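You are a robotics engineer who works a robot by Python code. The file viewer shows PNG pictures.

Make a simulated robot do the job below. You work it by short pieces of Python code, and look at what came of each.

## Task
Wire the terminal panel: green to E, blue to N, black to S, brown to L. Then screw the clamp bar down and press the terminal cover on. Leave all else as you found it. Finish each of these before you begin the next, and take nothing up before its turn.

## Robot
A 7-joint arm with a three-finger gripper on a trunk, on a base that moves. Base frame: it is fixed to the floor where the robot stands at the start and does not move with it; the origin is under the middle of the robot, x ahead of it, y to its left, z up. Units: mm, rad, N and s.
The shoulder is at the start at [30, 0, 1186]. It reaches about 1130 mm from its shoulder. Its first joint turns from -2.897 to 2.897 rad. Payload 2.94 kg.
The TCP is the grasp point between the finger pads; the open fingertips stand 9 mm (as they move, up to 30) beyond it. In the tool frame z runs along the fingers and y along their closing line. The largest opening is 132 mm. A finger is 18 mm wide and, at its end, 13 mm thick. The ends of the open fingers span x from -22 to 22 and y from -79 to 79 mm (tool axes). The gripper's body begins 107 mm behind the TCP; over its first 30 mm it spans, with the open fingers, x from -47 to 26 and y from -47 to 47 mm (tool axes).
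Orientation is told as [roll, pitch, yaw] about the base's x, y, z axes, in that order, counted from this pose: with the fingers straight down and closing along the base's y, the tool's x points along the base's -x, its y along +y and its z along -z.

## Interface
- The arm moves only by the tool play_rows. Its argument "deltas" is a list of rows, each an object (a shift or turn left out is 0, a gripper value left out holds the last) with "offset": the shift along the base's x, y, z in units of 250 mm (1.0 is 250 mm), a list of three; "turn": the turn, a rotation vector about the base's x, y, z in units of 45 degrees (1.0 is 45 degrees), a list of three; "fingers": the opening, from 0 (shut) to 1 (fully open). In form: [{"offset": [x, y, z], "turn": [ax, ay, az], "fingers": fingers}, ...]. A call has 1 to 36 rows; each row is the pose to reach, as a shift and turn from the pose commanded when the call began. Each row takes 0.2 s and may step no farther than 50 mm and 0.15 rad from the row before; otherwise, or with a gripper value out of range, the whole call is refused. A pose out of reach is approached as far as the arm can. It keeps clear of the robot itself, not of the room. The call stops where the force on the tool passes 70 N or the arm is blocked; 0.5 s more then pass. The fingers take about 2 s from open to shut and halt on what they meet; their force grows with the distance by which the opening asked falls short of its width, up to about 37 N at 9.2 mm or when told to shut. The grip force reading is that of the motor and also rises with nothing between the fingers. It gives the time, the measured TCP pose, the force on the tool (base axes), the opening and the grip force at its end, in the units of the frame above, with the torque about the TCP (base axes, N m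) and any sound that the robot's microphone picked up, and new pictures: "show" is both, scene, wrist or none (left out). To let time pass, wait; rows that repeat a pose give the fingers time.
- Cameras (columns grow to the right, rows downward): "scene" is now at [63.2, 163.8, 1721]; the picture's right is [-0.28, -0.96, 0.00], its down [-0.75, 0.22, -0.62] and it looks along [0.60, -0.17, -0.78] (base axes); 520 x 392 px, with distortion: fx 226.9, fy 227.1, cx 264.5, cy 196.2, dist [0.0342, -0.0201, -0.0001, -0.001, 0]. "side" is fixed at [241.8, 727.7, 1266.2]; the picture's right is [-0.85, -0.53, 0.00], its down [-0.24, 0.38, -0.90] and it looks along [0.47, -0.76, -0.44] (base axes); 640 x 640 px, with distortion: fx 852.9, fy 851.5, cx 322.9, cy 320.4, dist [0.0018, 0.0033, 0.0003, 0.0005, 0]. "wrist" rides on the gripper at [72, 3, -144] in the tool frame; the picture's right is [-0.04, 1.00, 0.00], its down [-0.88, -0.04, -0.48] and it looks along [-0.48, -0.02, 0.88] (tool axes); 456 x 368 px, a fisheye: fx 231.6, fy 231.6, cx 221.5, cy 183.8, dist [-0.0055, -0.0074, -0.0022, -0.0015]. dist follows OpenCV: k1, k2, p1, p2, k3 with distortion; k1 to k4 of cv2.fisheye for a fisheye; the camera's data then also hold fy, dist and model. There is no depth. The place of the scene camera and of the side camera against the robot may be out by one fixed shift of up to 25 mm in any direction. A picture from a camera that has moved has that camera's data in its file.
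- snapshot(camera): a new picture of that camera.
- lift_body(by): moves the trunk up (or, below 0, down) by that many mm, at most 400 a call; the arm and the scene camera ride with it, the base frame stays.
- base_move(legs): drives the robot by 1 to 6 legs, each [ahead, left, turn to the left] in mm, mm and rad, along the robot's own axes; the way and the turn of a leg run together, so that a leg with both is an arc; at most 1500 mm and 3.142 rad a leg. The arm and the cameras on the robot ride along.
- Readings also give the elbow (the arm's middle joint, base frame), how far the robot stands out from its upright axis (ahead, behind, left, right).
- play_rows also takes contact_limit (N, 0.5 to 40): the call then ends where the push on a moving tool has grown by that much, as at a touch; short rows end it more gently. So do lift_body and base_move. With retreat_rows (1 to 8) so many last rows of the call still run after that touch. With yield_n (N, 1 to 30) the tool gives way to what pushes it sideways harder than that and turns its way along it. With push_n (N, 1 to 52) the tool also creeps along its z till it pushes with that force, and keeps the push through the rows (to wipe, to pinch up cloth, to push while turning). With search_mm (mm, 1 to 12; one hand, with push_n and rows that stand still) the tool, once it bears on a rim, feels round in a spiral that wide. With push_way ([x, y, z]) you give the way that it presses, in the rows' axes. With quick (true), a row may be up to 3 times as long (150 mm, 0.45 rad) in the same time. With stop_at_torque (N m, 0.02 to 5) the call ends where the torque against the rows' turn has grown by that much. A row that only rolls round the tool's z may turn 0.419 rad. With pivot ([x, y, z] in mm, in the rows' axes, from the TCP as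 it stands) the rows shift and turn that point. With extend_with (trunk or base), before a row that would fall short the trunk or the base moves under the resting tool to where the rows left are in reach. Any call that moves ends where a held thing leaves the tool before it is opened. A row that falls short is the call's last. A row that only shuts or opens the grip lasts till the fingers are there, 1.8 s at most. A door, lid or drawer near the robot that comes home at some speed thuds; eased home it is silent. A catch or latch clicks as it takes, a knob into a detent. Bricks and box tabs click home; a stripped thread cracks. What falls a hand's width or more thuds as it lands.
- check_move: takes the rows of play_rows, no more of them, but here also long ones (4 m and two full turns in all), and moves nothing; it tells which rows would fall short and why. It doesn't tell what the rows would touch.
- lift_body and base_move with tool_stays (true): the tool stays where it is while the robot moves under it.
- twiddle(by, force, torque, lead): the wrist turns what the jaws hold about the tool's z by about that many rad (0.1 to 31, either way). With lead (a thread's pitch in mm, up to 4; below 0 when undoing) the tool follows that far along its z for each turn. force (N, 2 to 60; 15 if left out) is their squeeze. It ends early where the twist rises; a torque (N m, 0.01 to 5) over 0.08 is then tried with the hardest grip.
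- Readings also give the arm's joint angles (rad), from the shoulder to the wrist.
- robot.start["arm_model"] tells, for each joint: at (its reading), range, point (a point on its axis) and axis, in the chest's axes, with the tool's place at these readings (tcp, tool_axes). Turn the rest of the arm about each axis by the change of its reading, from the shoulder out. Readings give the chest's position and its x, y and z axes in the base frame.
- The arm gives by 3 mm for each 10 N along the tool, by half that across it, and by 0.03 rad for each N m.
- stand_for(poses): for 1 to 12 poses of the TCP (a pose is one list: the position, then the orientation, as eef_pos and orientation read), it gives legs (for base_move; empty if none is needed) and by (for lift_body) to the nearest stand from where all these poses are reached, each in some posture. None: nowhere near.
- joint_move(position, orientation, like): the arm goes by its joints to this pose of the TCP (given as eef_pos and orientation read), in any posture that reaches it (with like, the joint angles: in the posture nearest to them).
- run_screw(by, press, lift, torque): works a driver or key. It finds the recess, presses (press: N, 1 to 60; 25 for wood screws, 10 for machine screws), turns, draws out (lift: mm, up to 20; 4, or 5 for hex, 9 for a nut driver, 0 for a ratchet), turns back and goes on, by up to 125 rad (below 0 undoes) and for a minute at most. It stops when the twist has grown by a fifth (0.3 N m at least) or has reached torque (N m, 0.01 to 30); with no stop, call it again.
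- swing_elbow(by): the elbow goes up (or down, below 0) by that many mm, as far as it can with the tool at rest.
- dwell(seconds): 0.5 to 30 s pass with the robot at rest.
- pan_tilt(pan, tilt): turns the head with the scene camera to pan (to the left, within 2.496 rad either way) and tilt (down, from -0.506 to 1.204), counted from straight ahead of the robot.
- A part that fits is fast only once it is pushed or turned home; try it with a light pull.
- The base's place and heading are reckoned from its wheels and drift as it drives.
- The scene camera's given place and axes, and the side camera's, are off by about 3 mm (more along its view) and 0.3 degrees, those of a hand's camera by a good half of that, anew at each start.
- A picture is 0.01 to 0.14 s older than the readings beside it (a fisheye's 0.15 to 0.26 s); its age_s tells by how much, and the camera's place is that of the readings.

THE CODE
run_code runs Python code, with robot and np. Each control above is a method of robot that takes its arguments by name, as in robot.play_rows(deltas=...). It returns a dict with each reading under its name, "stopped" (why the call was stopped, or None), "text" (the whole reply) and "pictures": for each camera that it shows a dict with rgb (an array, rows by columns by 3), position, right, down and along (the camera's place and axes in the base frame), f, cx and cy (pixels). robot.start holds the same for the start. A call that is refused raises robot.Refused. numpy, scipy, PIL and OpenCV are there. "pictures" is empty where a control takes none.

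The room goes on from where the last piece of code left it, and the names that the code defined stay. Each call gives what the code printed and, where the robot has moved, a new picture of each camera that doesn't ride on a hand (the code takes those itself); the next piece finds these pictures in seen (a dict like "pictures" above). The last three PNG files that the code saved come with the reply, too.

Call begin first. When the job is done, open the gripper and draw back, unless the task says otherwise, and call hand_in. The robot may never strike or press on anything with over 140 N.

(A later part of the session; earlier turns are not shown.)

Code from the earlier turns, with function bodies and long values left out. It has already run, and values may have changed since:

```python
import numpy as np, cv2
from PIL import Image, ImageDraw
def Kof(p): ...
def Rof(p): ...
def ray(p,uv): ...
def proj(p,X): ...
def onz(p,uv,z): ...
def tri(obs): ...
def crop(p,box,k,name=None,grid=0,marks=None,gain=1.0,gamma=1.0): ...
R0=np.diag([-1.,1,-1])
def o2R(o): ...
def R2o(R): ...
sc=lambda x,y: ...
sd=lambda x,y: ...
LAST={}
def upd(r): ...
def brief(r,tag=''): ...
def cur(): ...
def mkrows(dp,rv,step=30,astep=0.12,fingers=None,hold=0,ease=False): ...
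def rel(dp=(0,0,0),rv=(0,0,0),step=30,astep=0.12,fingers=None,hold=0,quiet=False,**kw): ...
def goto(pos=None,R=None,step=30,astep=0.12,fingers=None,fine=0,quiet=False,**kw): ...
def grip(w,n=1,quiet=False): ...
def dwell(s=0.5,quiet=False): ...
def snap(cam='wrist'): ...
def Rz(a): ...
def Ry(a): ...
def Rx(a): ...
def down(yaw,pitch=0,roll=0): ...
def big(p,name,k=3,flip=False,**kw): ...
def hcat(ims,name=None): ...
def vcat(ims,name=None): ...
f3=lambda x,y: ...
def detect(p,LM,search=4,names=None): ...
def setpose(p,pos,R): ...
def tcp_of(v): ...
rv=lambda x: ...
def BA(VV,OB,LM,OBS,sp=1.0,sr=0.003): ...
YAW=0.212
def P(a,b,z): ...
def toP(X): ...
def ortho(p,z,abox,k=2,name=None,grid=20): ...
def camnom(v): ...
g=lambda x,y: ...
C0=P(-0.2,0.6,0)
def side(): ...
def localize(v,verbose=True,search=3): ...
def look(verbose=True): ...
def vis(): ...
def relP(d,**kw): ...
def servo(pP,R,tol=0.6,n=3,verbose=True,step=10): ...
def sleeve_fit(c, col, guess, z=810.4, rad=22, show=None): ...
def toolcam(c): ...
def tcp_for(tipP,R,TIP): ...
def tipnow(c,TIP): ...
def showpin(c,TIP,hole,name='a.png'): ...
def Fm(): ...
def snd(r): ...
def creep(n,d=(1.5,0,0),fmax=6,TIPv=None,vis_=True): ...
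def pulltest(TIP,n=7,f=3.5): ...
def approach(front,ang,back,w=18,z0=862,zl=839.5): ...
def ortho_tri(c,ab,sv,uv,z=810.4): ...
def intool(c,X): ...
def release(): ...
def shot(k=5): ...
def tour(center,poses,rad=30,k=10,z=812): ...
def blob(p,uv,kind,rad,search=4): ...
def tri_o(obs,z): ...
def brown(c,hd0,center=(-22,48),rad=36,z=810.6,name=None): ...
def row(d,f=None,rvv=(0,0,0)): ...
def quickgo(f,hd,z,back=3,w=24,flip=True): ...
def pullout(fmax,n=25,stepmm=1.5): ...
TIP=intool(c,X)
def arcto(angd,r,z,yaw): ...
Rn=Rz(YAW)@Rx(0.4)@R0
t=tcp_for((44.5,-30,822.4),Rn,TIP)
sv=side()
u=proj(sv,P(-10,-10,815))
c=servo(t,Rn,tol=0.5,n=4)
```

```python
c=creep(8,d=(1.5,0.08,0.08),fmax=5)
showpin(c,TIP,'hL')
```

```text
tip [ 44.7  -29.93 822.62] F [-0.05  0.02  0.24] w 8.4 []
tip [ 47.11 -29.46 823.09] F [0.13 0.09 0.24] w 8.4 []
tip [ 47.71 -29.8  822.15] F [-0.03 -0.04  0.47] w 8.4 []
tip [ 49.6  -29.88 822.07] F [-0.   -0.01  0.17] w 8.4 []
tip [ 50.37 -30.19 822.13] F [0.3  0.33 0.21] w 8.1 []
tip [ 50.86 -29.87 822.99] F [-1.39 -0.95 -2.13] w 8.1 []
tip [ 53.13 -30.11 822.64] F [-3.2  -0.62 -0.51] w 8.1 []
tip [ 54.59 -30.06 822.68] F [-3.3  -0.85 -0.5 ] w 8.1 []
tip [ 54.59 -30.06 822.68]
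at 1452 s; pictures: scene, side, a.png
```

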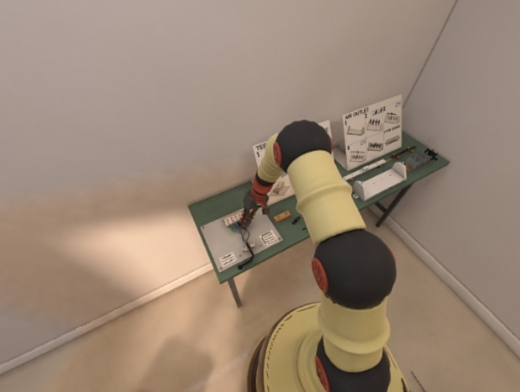

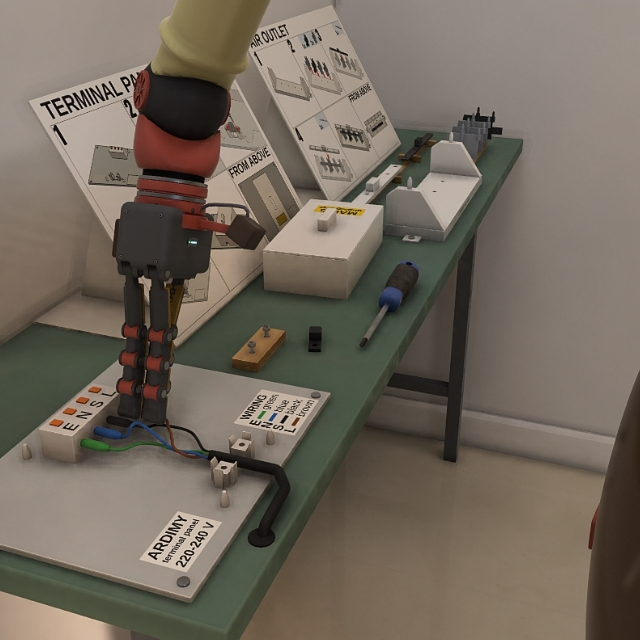

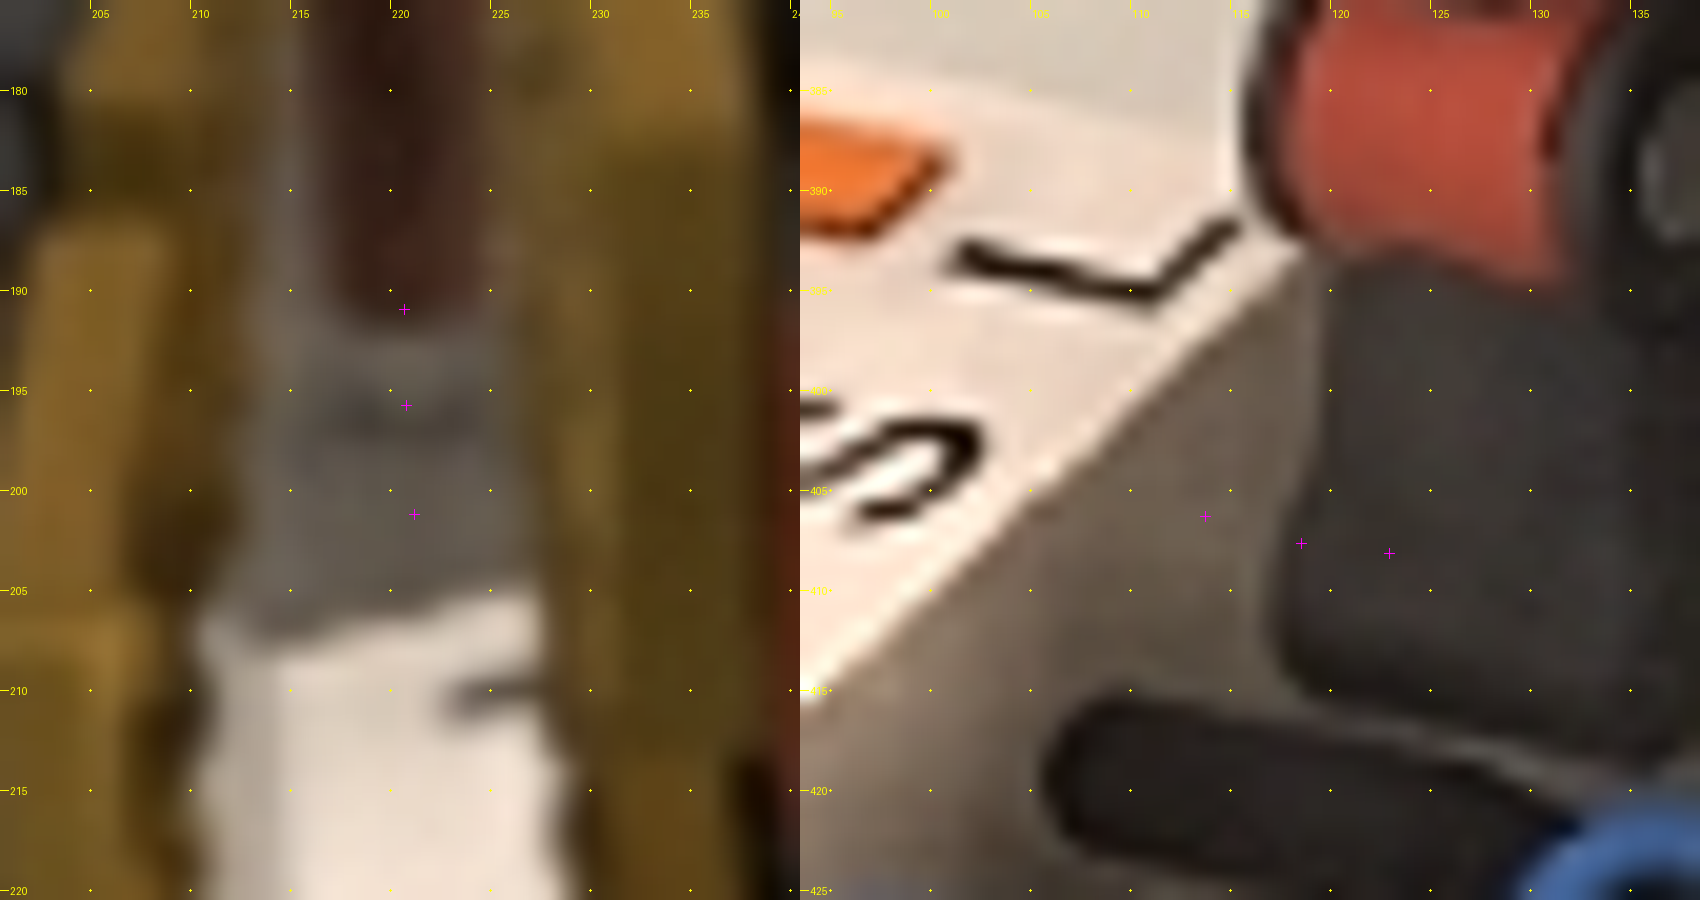

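```python
c=creep(7,d=(1.2,0,0.0),fmax=15)
showpin(c,TIP,'hL')
```

```text
tip [ 55.27 -30.02 822.8 ] F [-4.45 -0.86 -0.02] w 8.1 []
tip [ 55.65 -29.93 822.79] F [-4.98 -2.44 -2.25] w 8.6 []
tip [ 56.28 -29.88 822.67] F [-6.93 -2.51 -1.36] w 8.6 []
tip [ 56.75 -29.85 822.63] F [-8.09 -2.19  1.34] w 8.6 []
tip [ 58.99 -29.93 822.76] F [-5.87 -2.58  0.26] w 8.6 []
tip [ 59.96 -29.97 822.79] F [-6.63 -1.9   1.2 ] w 8.6 ['heard: snap']
tip [ 59.96 -29.97 822.79]
at 1459 s; pictures: scene, side, a.png
```

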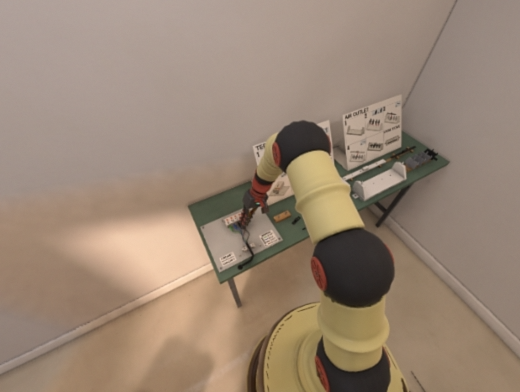

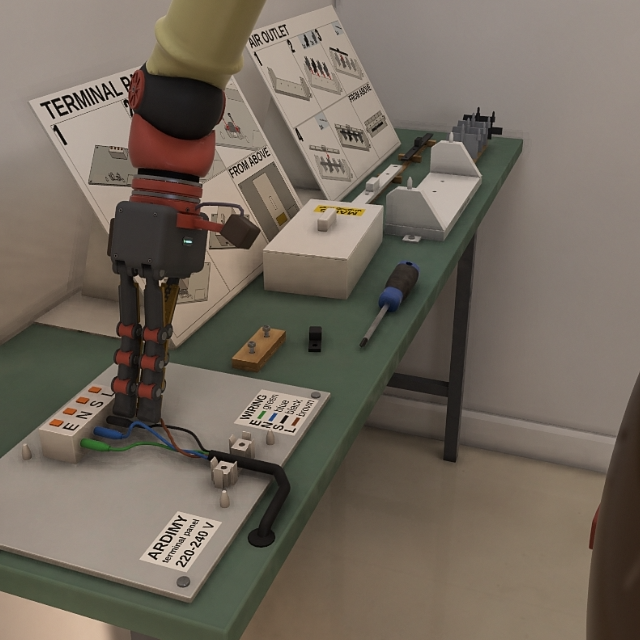

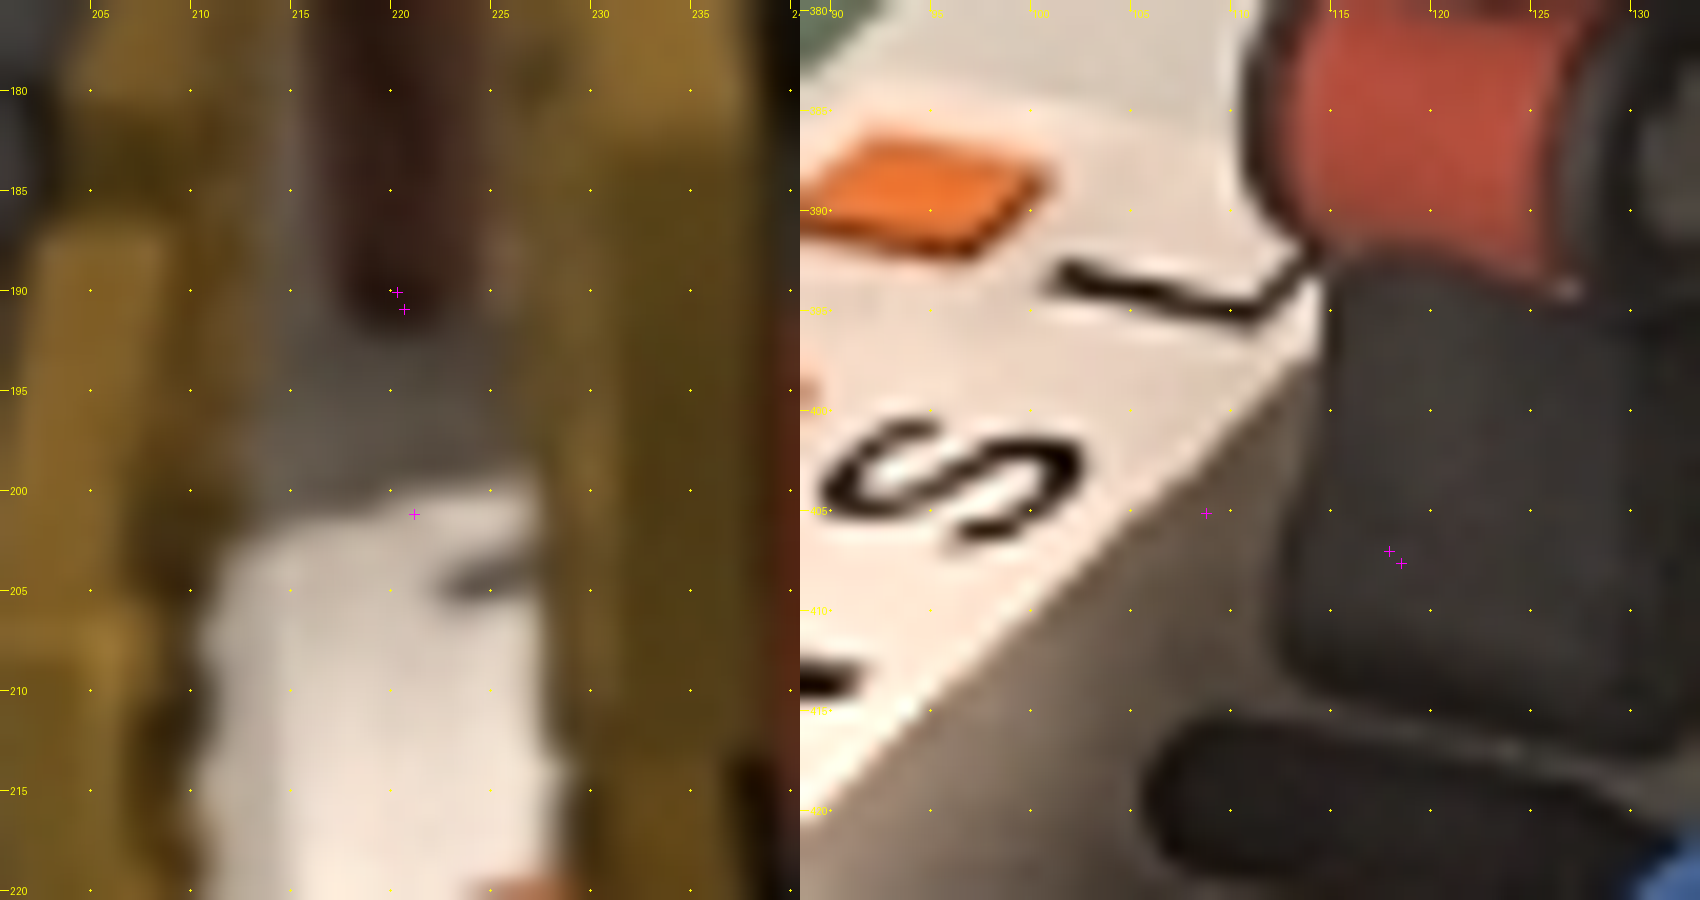

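```python
ok=pulltest(TIP,n=10,f=3); print(ok)
if ok:
    release()
    goto(P(0,-60,900),None,step=10,quiet=True); print(Fm())
    grip(60,1)
    goto(P(10,0,905),Rz(YAW)@R0,quiet=True); dwell(.5,True)
    c=look(); sv=side()
    ortho(c,822,(-110,90,-70,70),6,'a.png')
    u=proj(sv,P(10,0,815))
    crop(sv,(u[0]-100,u[1]-70,u[0]+120,u[1]+70),6,'b.png',gain=1.3)
```

```text
pull tip [ 59.99 -30.01 823.01] F [-6.8  -1.37  1.09] []
pull tip [ 60.02 -29.93 822.72] F [-5.24 -2.92  0.6 ] []
pull tip [ 60.02 -29.93 822.73] F [-0.71 -3.22 -1.12] []
pull tip [ 60.01 -29.92 822.72] F [-0.03 -3.42 -1.76] []
pull tip [ 60.  -29.9 822.8] F [ 2.97 -2.44 -2.64] []
pull tip [ 60.   -29.89 822.75] F [ 4.47 -3.36 -4.09] []
True
 t 1466.3 pos [736.9, 231.6, 844.2] ori [0.392, 0.001, 0.207] F [0.1, -0.8, 0.1] T [0.01, -0.01, 0.03] w 12.3 gf 0.0 stop None ['mean force: [0.16, -0.35, 0.24]', "joints allow a turn about the tool's z of: [3.665, -2.269]"]
 t 1468.4 pos [735.8, 220.0, 870.3] ori [0.399, -0.003, 0.208] F [-0.1, -0.4, 0.0] T [0.04, 0.0, 0.01] w 12.3 gf 0.0 stop None ["joints allow a turn about the tool's z of: [3.665, -2.269]"]
[ 0.2   0.01 -0.08]
[-0.04  0.41  0.4 ]
 t 1471.9 pos [719.4, 205.7, 901.5] ori [0.398, 0.001, 0.208] F [-0.4, -0.1, 0.6] T [0.01, 0.0, -0.04] w 60.1 gf 0.1 stop None ['mean force: [0.18, -0.12, 0.03]', "joints allow a turn about the tool's z of: [3.665, -2.269]"]
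loc n 10 tcp(panel) [ 10.54   2.12 905.1 ] ori [1.  2.1 2.1] corr [-0.09 -0.23 -0.12 -0.29 -0.07 -0.05] vs read [ 0.53 -0.59  0.9 ]
at 1474 s; pictures: scene, side, a.png, b.png
```

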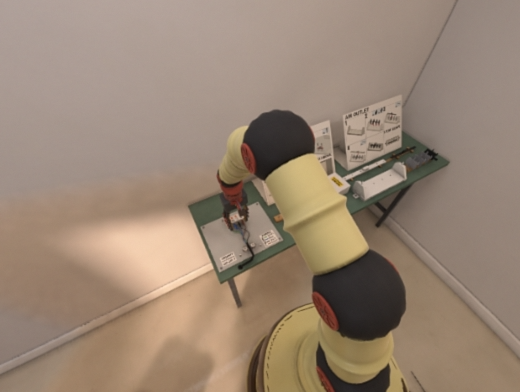

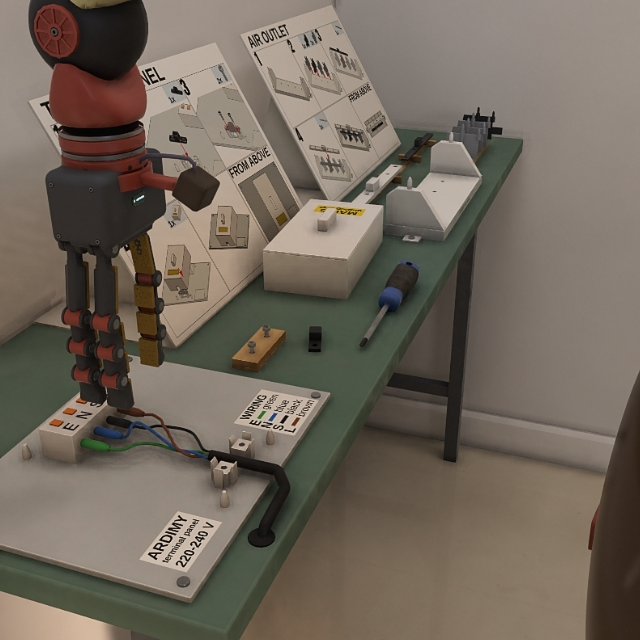

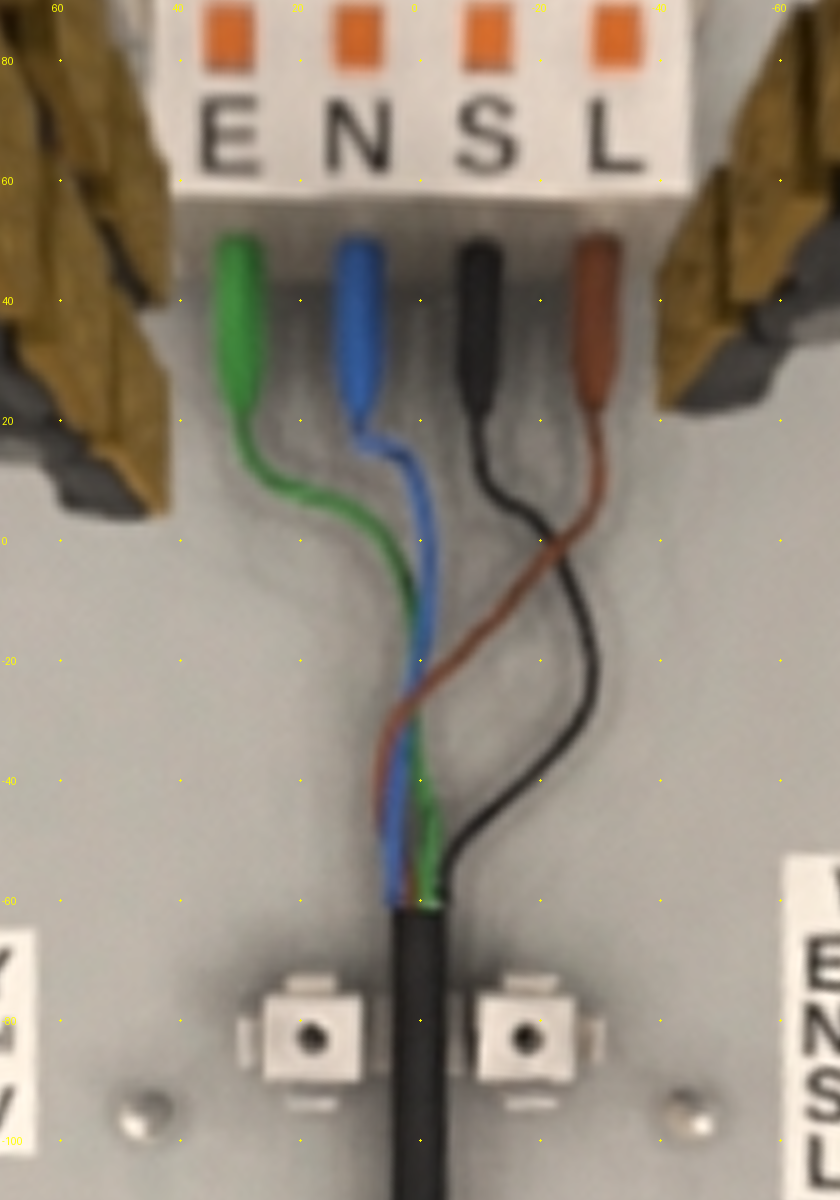

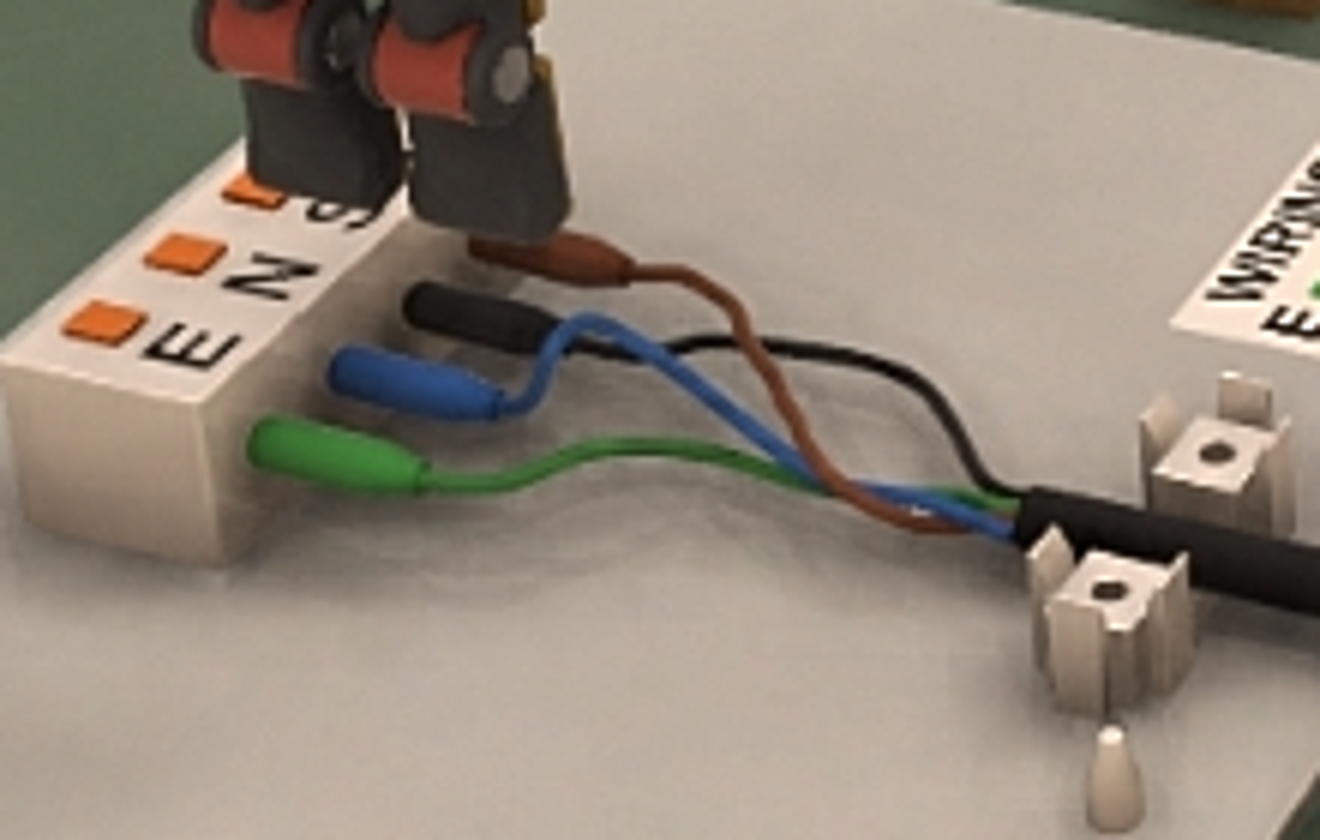

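```python
grip(110,1,True)
VS=[]
for (a,b,z) in [(100,-10,872),(104,-4,872),(108,-14,873),(96,-7,871),(102,-12,872),(106,-1,872)]:
    goto(P(a,b,z),Rz(YAW)@R0,quiet=True); dwell(.6,True); c=look(False); VS.append(c); print(len(c['obs']),toP(c['position']))
def orth(p,z,abox,k):
    a0,a1,b0,b1=abox
    A,B=np.meshgrid(np.arange(a1,a0,-1/k),np.arange(b1,b0,-1/k),indexing='ij')
    X=C0+np.c_[A.ravel(),B.ravel(),np.full(A.size,z)]@Rz(YAW).T
    uv=proj(p,X).astype(np.float32).reshape(A.shape+(2,))
    return cv2.remap(p['rgb'].astype(np.float32),uv[...,0],uv[...,1],cv2.INTER_CUBIC)
im=np.mean([orth(v,822.3,(5,62,-45,45),16) for v in VS],0)
Image.fromarray(np.clip(im*1.4,0,255).astype(np.uint8)).save('a.png')
big(VS[0],'b.png',2)
```

```text
6 [  30.31   -6.11 1013.13]
5 [  32.45    1.41 1014.45]
5 [  37.67   -8.91 1015.26]
5 [  23.5    -2.89 1010.46]
6 [  32.1    -8.72 1012.34]
5 [  36.15    2.12 1014.11]
at 1486 s; pictures: scene, side, a.png, b.png
```

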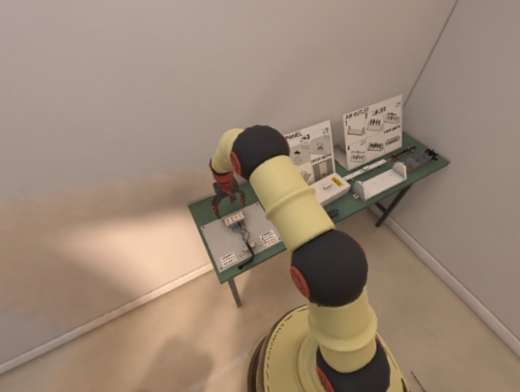

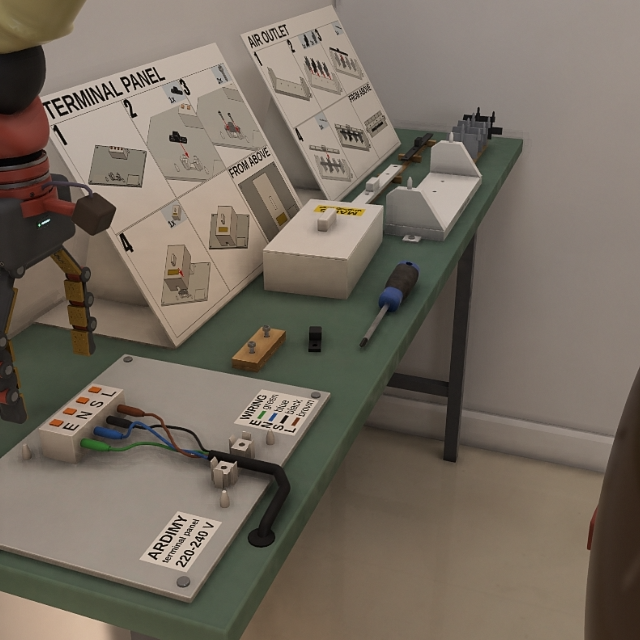

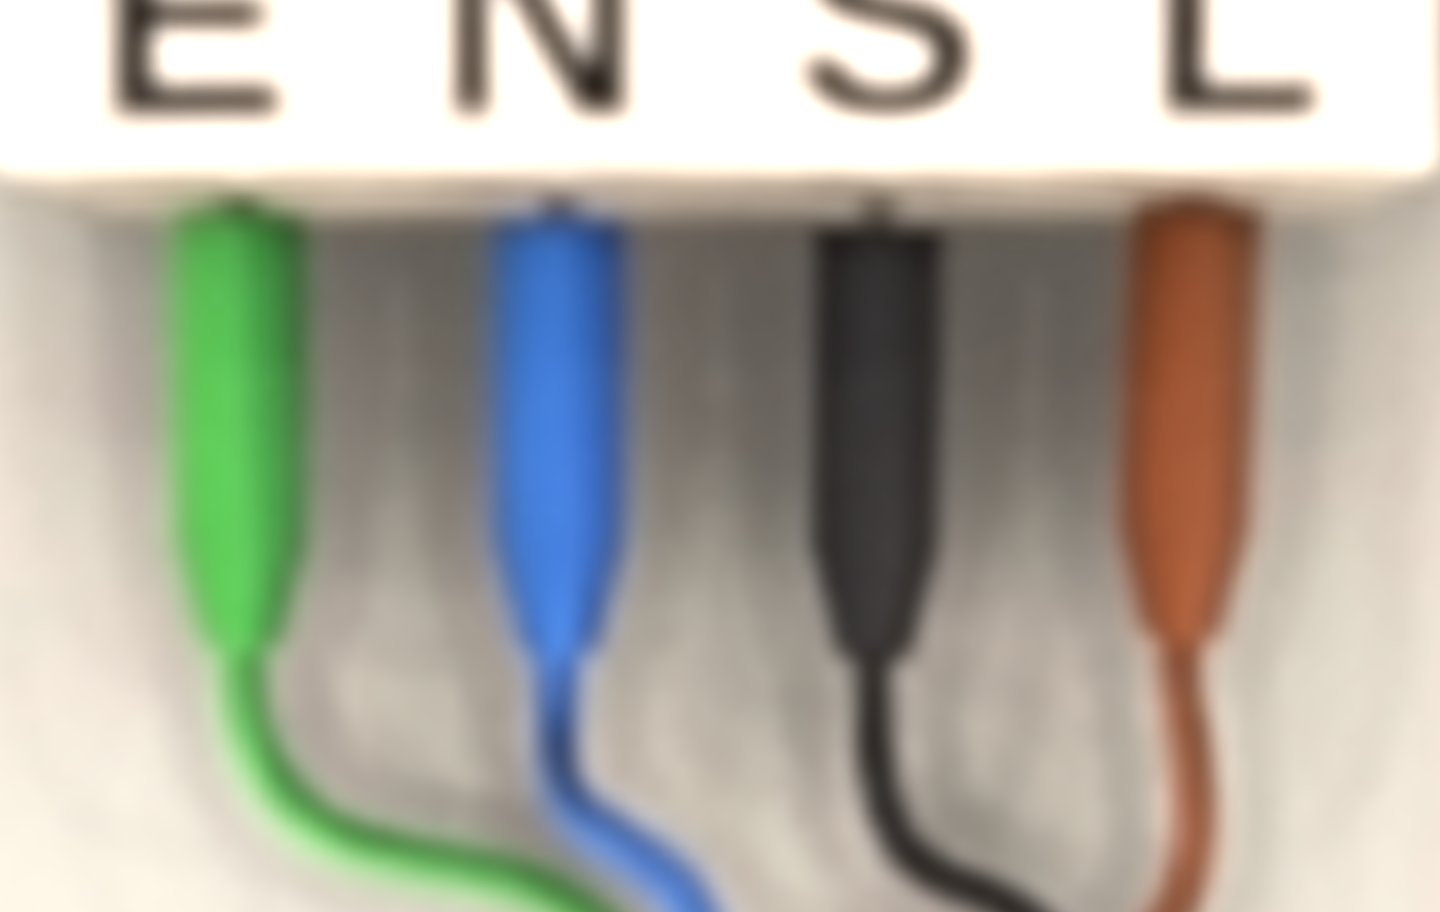

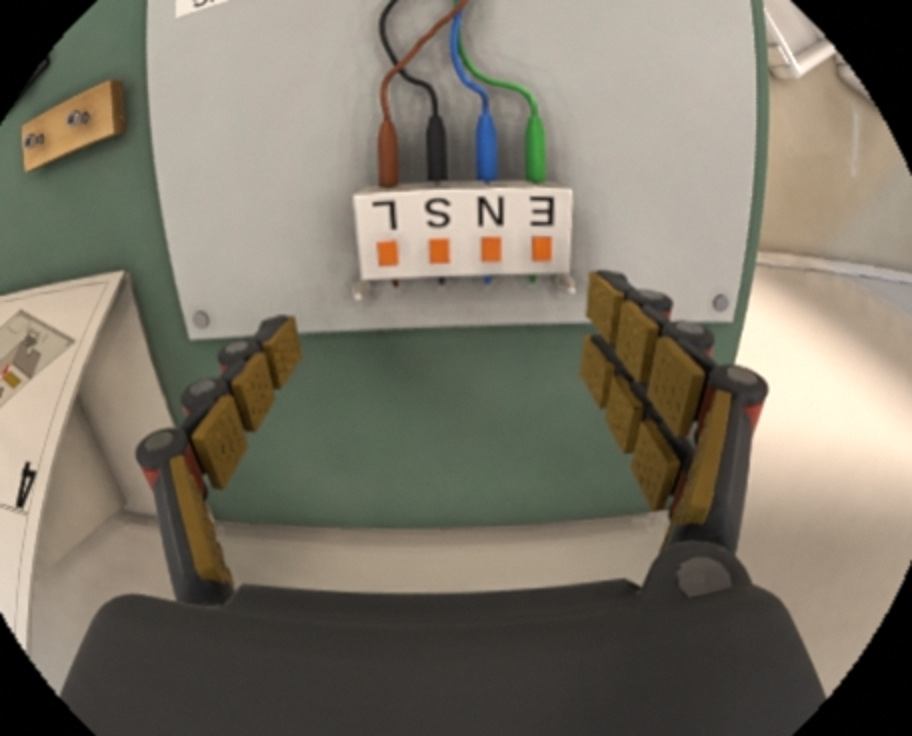

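```python
goto(P(10,95,890),Rz(YAW)@R0,quiet=True); grip(50,1)
c=servo((10,95,850),Rz(YAW)@R0,tol=0.8,n=2)
r=rel((0,0,-22),step=1.0,contact_limit=2); print(Fm()); c=look(); sv=side()
u=proj(sv,P(10,95,815)); crop(sv,(u[0]-70,u[1]-80,u[0]+70,u[1]+50),7,'a.png',gain=1.3,marks=proj(sv,[P(toP(c['T'][0])[0]+x,toP(c['T'][0])[1]+y,806.4) for x in (-9,9) for y in (-25,-38)]))
big(c,'b.png',2)
rel((0,0,30),step=8)
```

```text
t 1488.5 pos [694.4, 359.7, 890.5] ori [0.0, 0.004, 0.215] F [0.7, -0.2, -0.7] T [-0.02, -0.01, 0.01] w 50.0 gf 0.0 stop None ['mean force: [0.09, -0.07, 0.19]', "joints allow a turn about the tool's z of: [2.793, -3.142]"]
servo n 8 at [ 10.11  95.17 850.71] err [0.11 0.17 0.71] rot err [-0.6  0.6  6.2] iters 2
 t 1494.8 pos [693.2, 361.3, 836.7] ori [0.001, -0.002, 0.206] F [0.0, 1.0, 0.1] T [0.0, 0.0, -0.02] w 50.0 gf 0.1 stop stopped in row 16: the force on the tool changed by as much as was asked; the commanded pose now lies on the row's line, as far along as the tool got ["joints allow a turn about the tool's z of: [2.793, -3.142]", "stopped in row 16: the force on the tool changed by as much as was asked; the commanded pose now lies on the row's line, as far along as the tool got"]
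[ 0.11 -0.4   0.24]
loc n 7 tcp(panel) [  8.42  96.04 835.68] ori [ 0.5 -0.2 -6.8] corr [-0.57  0.81  1.13 -1.22  0.63  0.65] vs read [-0.15 -1.18 -1.12]
 t 1496.6 pos [692.8, 360.4, 866.4] ori [0.001, -0.004, 0.206] F [0.0, 0.4, 0.8] T [-0.02, 0.0, -0.01] w 50.0 gf 0.0 stop None ["joints allow a turn about the tool's z of: [2.793, -3.142]"]
at 1497 s; pictures: scene, side, a.png, b.png
```

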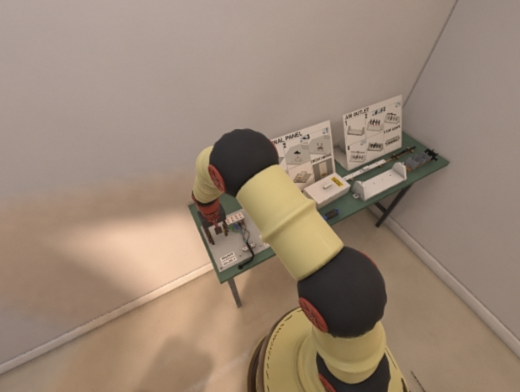

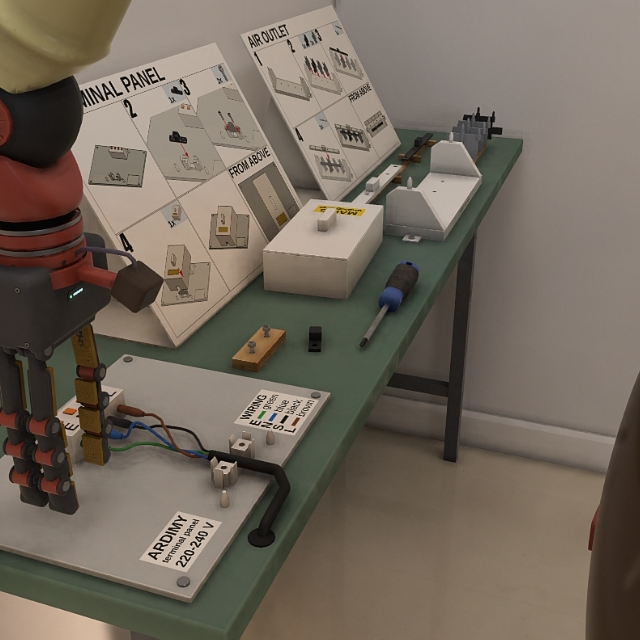

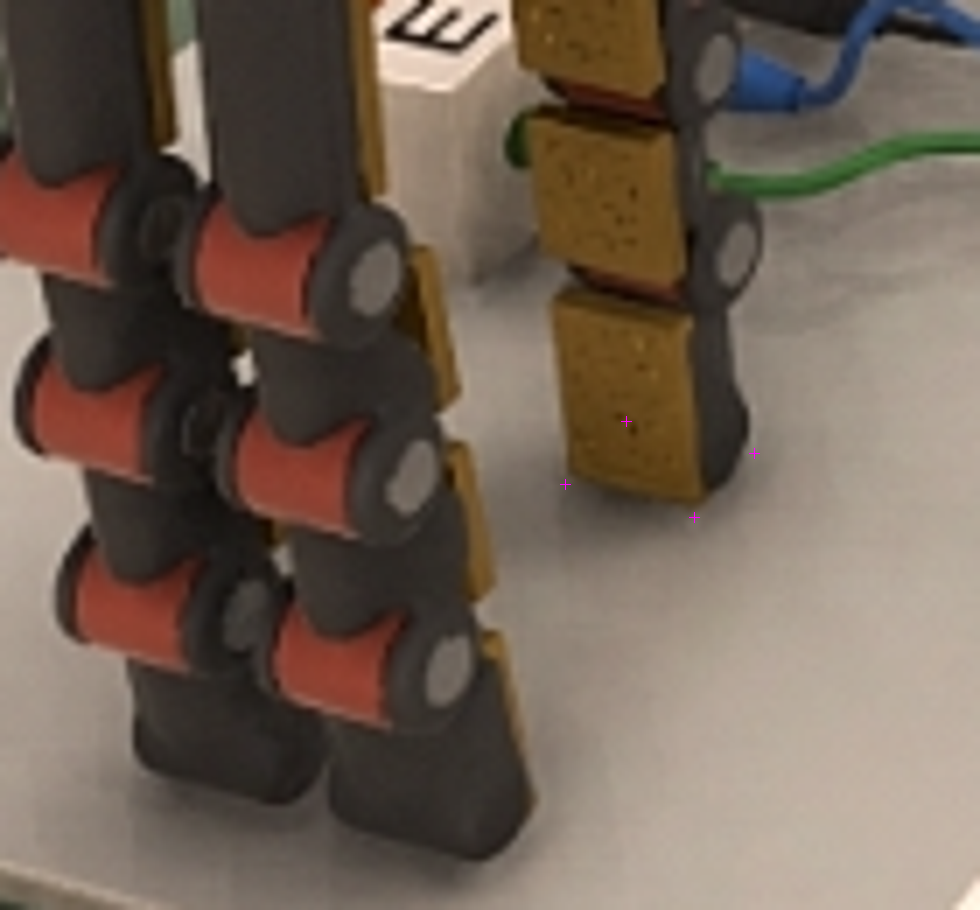

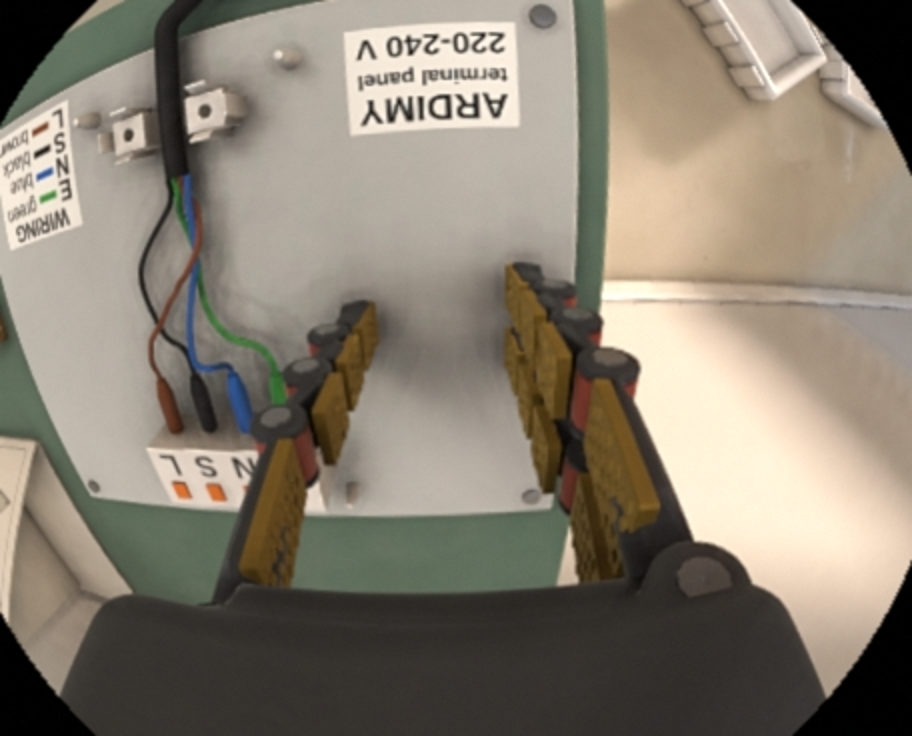

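```python
Rs=Rz(YAW)@R0
def nudge(b,tail,fmax=9,zb=822.3):
    goto(P(tail-12.5,b+30,880),Rs,quiet=True,step=10)
    servo((tail-12.5,b+30,862),Rs,tol=0.8,n=2,step=4); print(Fm())
    c=servo((tail-12.5,b+30,zb+28.3),Rs,tol=0.7,n=3,step=2); print(Fm())
    for i in range(14):
        r=relP((1.0,0,0),step=0.8,quiet=True); s_=snd(r); F=Fm(); s_+=snd(LAST); c=look(False); p=toP(c['T'][0])
        print('front %.1f b %.1f bottom %.1f'%(p[0]+9,p[1]-30,p[2]-28.3),'F',F,s_)
        if -F[0]>fmax or abs(F[2])>14 or p[0]+9>26: break
    sv=side(); u=proj(sv,P(25,b,825)); w=proj(c,P(25,b,822))
    hcat([crop(sv,(u[0]-45,u[1]-40,u[0]+45,u[1]+30),10,gain=1.4),crop(c,(w[0]-35,w[1]-35,w[0]+35,w[1]+35),10,gain=1.3)],'a.png')
    relP((-6,0,0),step=2,quiet=True); rel((0,0,30),step=6,quiet=True); print(Fm())
nudge(30,21.3)
```

```text
servo n 8 at [  9.07  59.24 862.08] err [ 0.27 -0.76  0.08] rot err [-0.6  1.  -1.5] iters 1
[ 0.17 -0.58  0.28]
servo n 10 at [  8.91  60.06 851.01] err [0.11 0.06 0.41] rot err [ 2.9 -2.3 -1.7] iters 3
[-0.45 -0.16  0.57]
front 18.5 b 30.1 bottom 822.5 F [-0.1   0.13  0.3 ] []
front 19.1 b 29.7 bottom 822.2 F [-0.05  0.32  0.2 ] []
front 21.7 b 30.2 bottom 822.1 F [-0.65  0.12  0.23] []
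front 21.6 b 30.2 bottom 821.9 F [-0.32  0.18  0.57] []
front 22.3 b 30.0 bottom 821.2 F [-4.    0.47  0.9 ] []
front 22.6 b 30.0 bottom 821.4 F [-3.82  0.15  0.9 ] []
front 23.0 b 29.8 bottom 820.7 F [-6.06  0.44  0.79] []
front 23.1 b 29.7 bottom 820.6 F [-5.97  0.55  1.11] []
front 23.6 b 29.9 bottom 821.0 F [-7.5   0.15  0.72] []
front 24.0 b 30.0 bottom 820.8 F [-7.95  0.43  1.26] []
front 24.7 b 30.1 bottom 820.1 F [-10.15  -0.2    2.12] []
[-0.17 -0.59  0.04]
at 1520 s; pictures: scene, side, a.png
```

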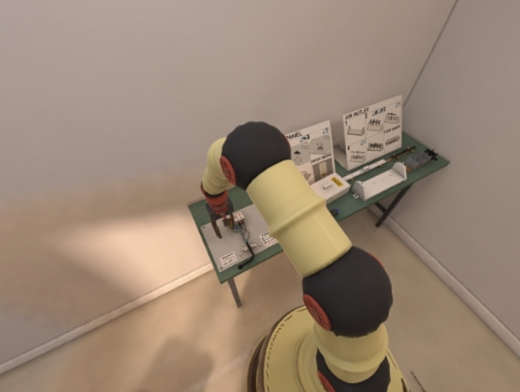

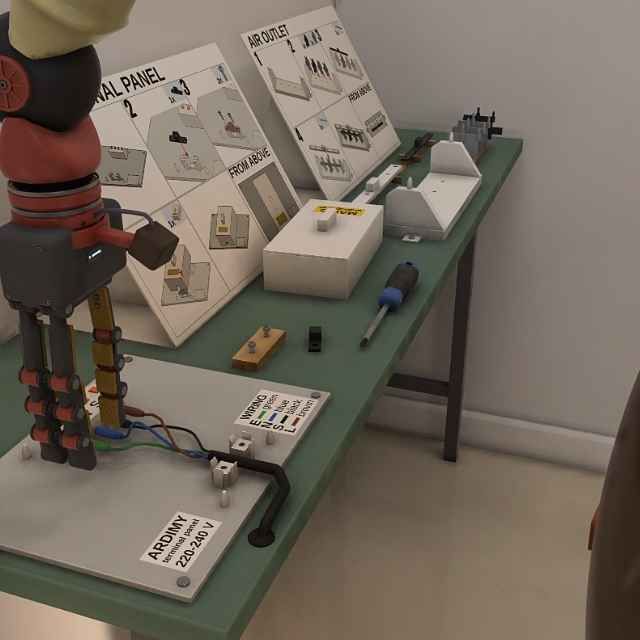

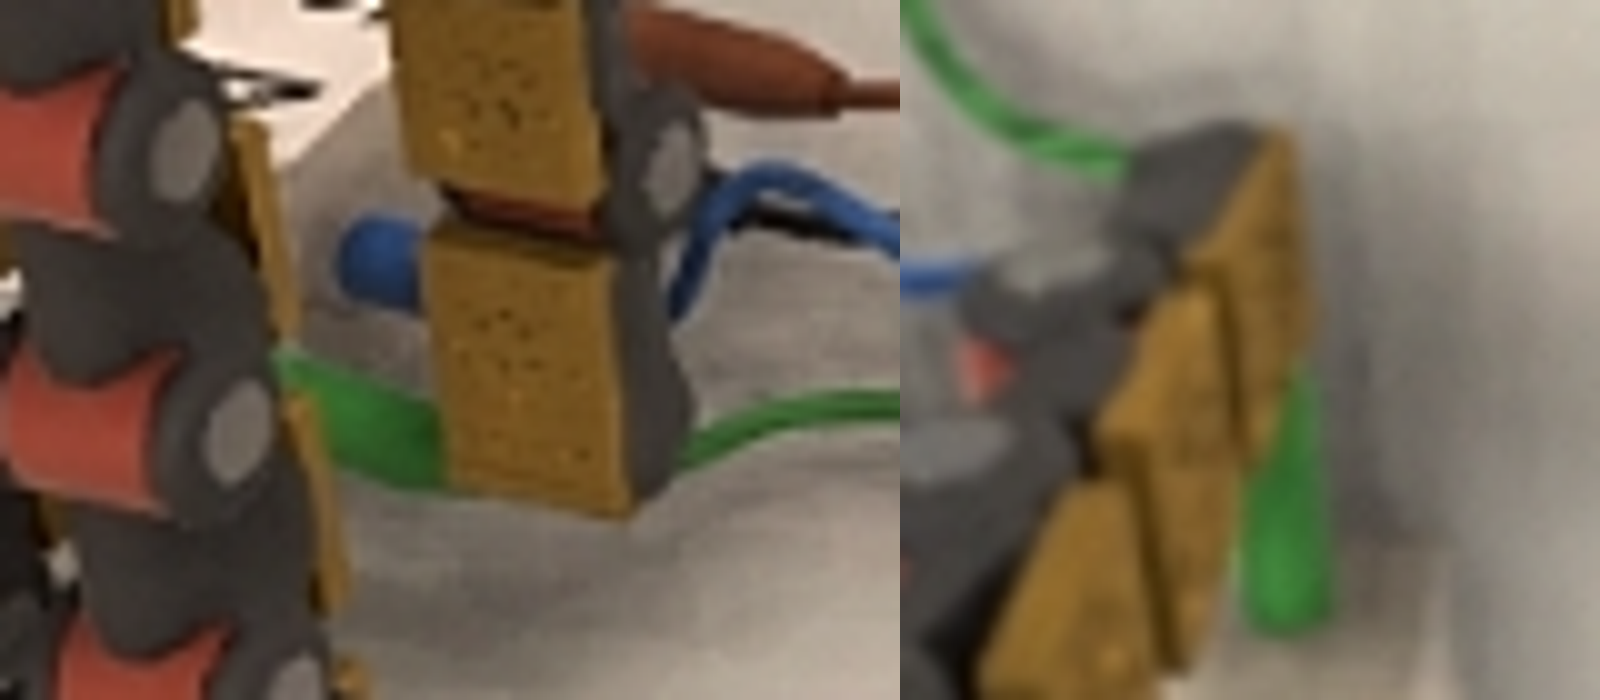

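```python
nudge(10,20.8); Image.open('a.png').save('b.png')
nudge(-10,20.3)
def gaps(name='c.png'):
    global VS
    goto(toP(cur()[0])*0+cur()[0]+[0,0,max(0,890-cur()[0][2])],quiet=True)
    grip(110,1,True); VS=[]
    goto(P(100,-10,890),Rs,quiet=True)
    for (a,b,z) in [(100,-10,872),(104,-4,872),(108,-14,873),(96,-7,871),(102,-12,872),(106,-1,872)]:
        goto(P(a,b,z),Rs,quiet=True); dwell(.6,True); VS.append(look(False))
    im=np.mean([orth(v,822.3,(-5,62,-45,45),14) for v in VS],0)
    Image.fromarray(np.clip(im*1.4,0,255).astype(np.uint8)).save(name)
gaps()
```

```text
servo n 9 at [  8.46  40.29 861.78] err [ 0.16  0.29 -0.22] rot err [-1.7  3.8  5.6] iters 2
[-0.1  -0.16  0.53]
servo n 10 at [  8.43  40.15 850.36] err [ 0.13  0.15 -0.24] rot err [-4.1 -1.3  2. ] iters 3
[-0.06 -0.08  0.97]
front 18.8 b 10.4 bottom 821.8 F [-0.83 -0.27  0.84] []
front 19.3 b 10.2 bottom 821.2 F [-0.77  0.37  1.07] []
front 20.3 b 9.9 bottom 822.2 F [-0.3   0.29  0.78] []
front 20.9 b 9.7 bottom 821.8 F [-1.21  0.25  0.51] []
front 22.1 b 10.1 bottom 821.6 F [-2.86  0.45  0.7 ] []
front 22.1 b 10.1 bottom 821.6 F [-2.66  0.6   0.88] []
front 24.4 b 10.0 bottom 822.3 F [-1.94  0.2   1.82] []
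front 24.8 b 9.7 bottom 822.1 F [-2.11 -0.12  1.69] []
front 25.6 b 9.8 bottom 822.8 F [-0.1  -0.49  0.59] []
front 26.1 b 10.4 bottom 822.5 F [-2.12 -0.55  2.3 ] []
[-0.25  0.08  0.1 ]
servo n 10 at [  6.65  20.19 861.71] err [-1.15  0.19 -0.29] rot err [ 6.6  2.5 -6.7] iters 2
[-0.6   0.15  0.02]
servo n 12 at [  7.65  20.36 850.89] err [-0.15  0.36  0.29] rot err [ 5.1  1.  -5.7] iters 3
[0.08 0.02 0.2 ]
front 17.0 b -9.8 bottom 822.0 F [-0.64 -0.02  0.2 ] []
front 18.3 b -10.3 bottom 821.6 F [-1.15 -0.06  0.54] []
front 19.0 b -10.6 bottom 821.9 F [0.04 0.12 0.17] []
front 20.6 b -10.1 bottom 822.6 F [-0.32 -0.11  0.22] []
front 20.9 b -10.4 bottom 822.8 F [-0.68 -0.04 -0.18] []
front 21.3 b -10.4 bottom 822.9 F [-4.66 -0.42  0.66] []
front 21.6 b -9.5 bottom 822.8 F [-5.76 -0.08  0.59] []
front 22.9 b -10.0 bottom 823.0 F [-6.56  0.31  0.77] []
front 23.4 b -10.2 bottom 823.0 F [-7.34  0.91  0.6 ] []
front 23.6 b -9.9 bottom 822.5 F [-9.68 -0.43  3.15] []
[-0.01 -0.3  -0.24]
at 1576 s; pictures: scene, side, b.png, a.png, c.png
```

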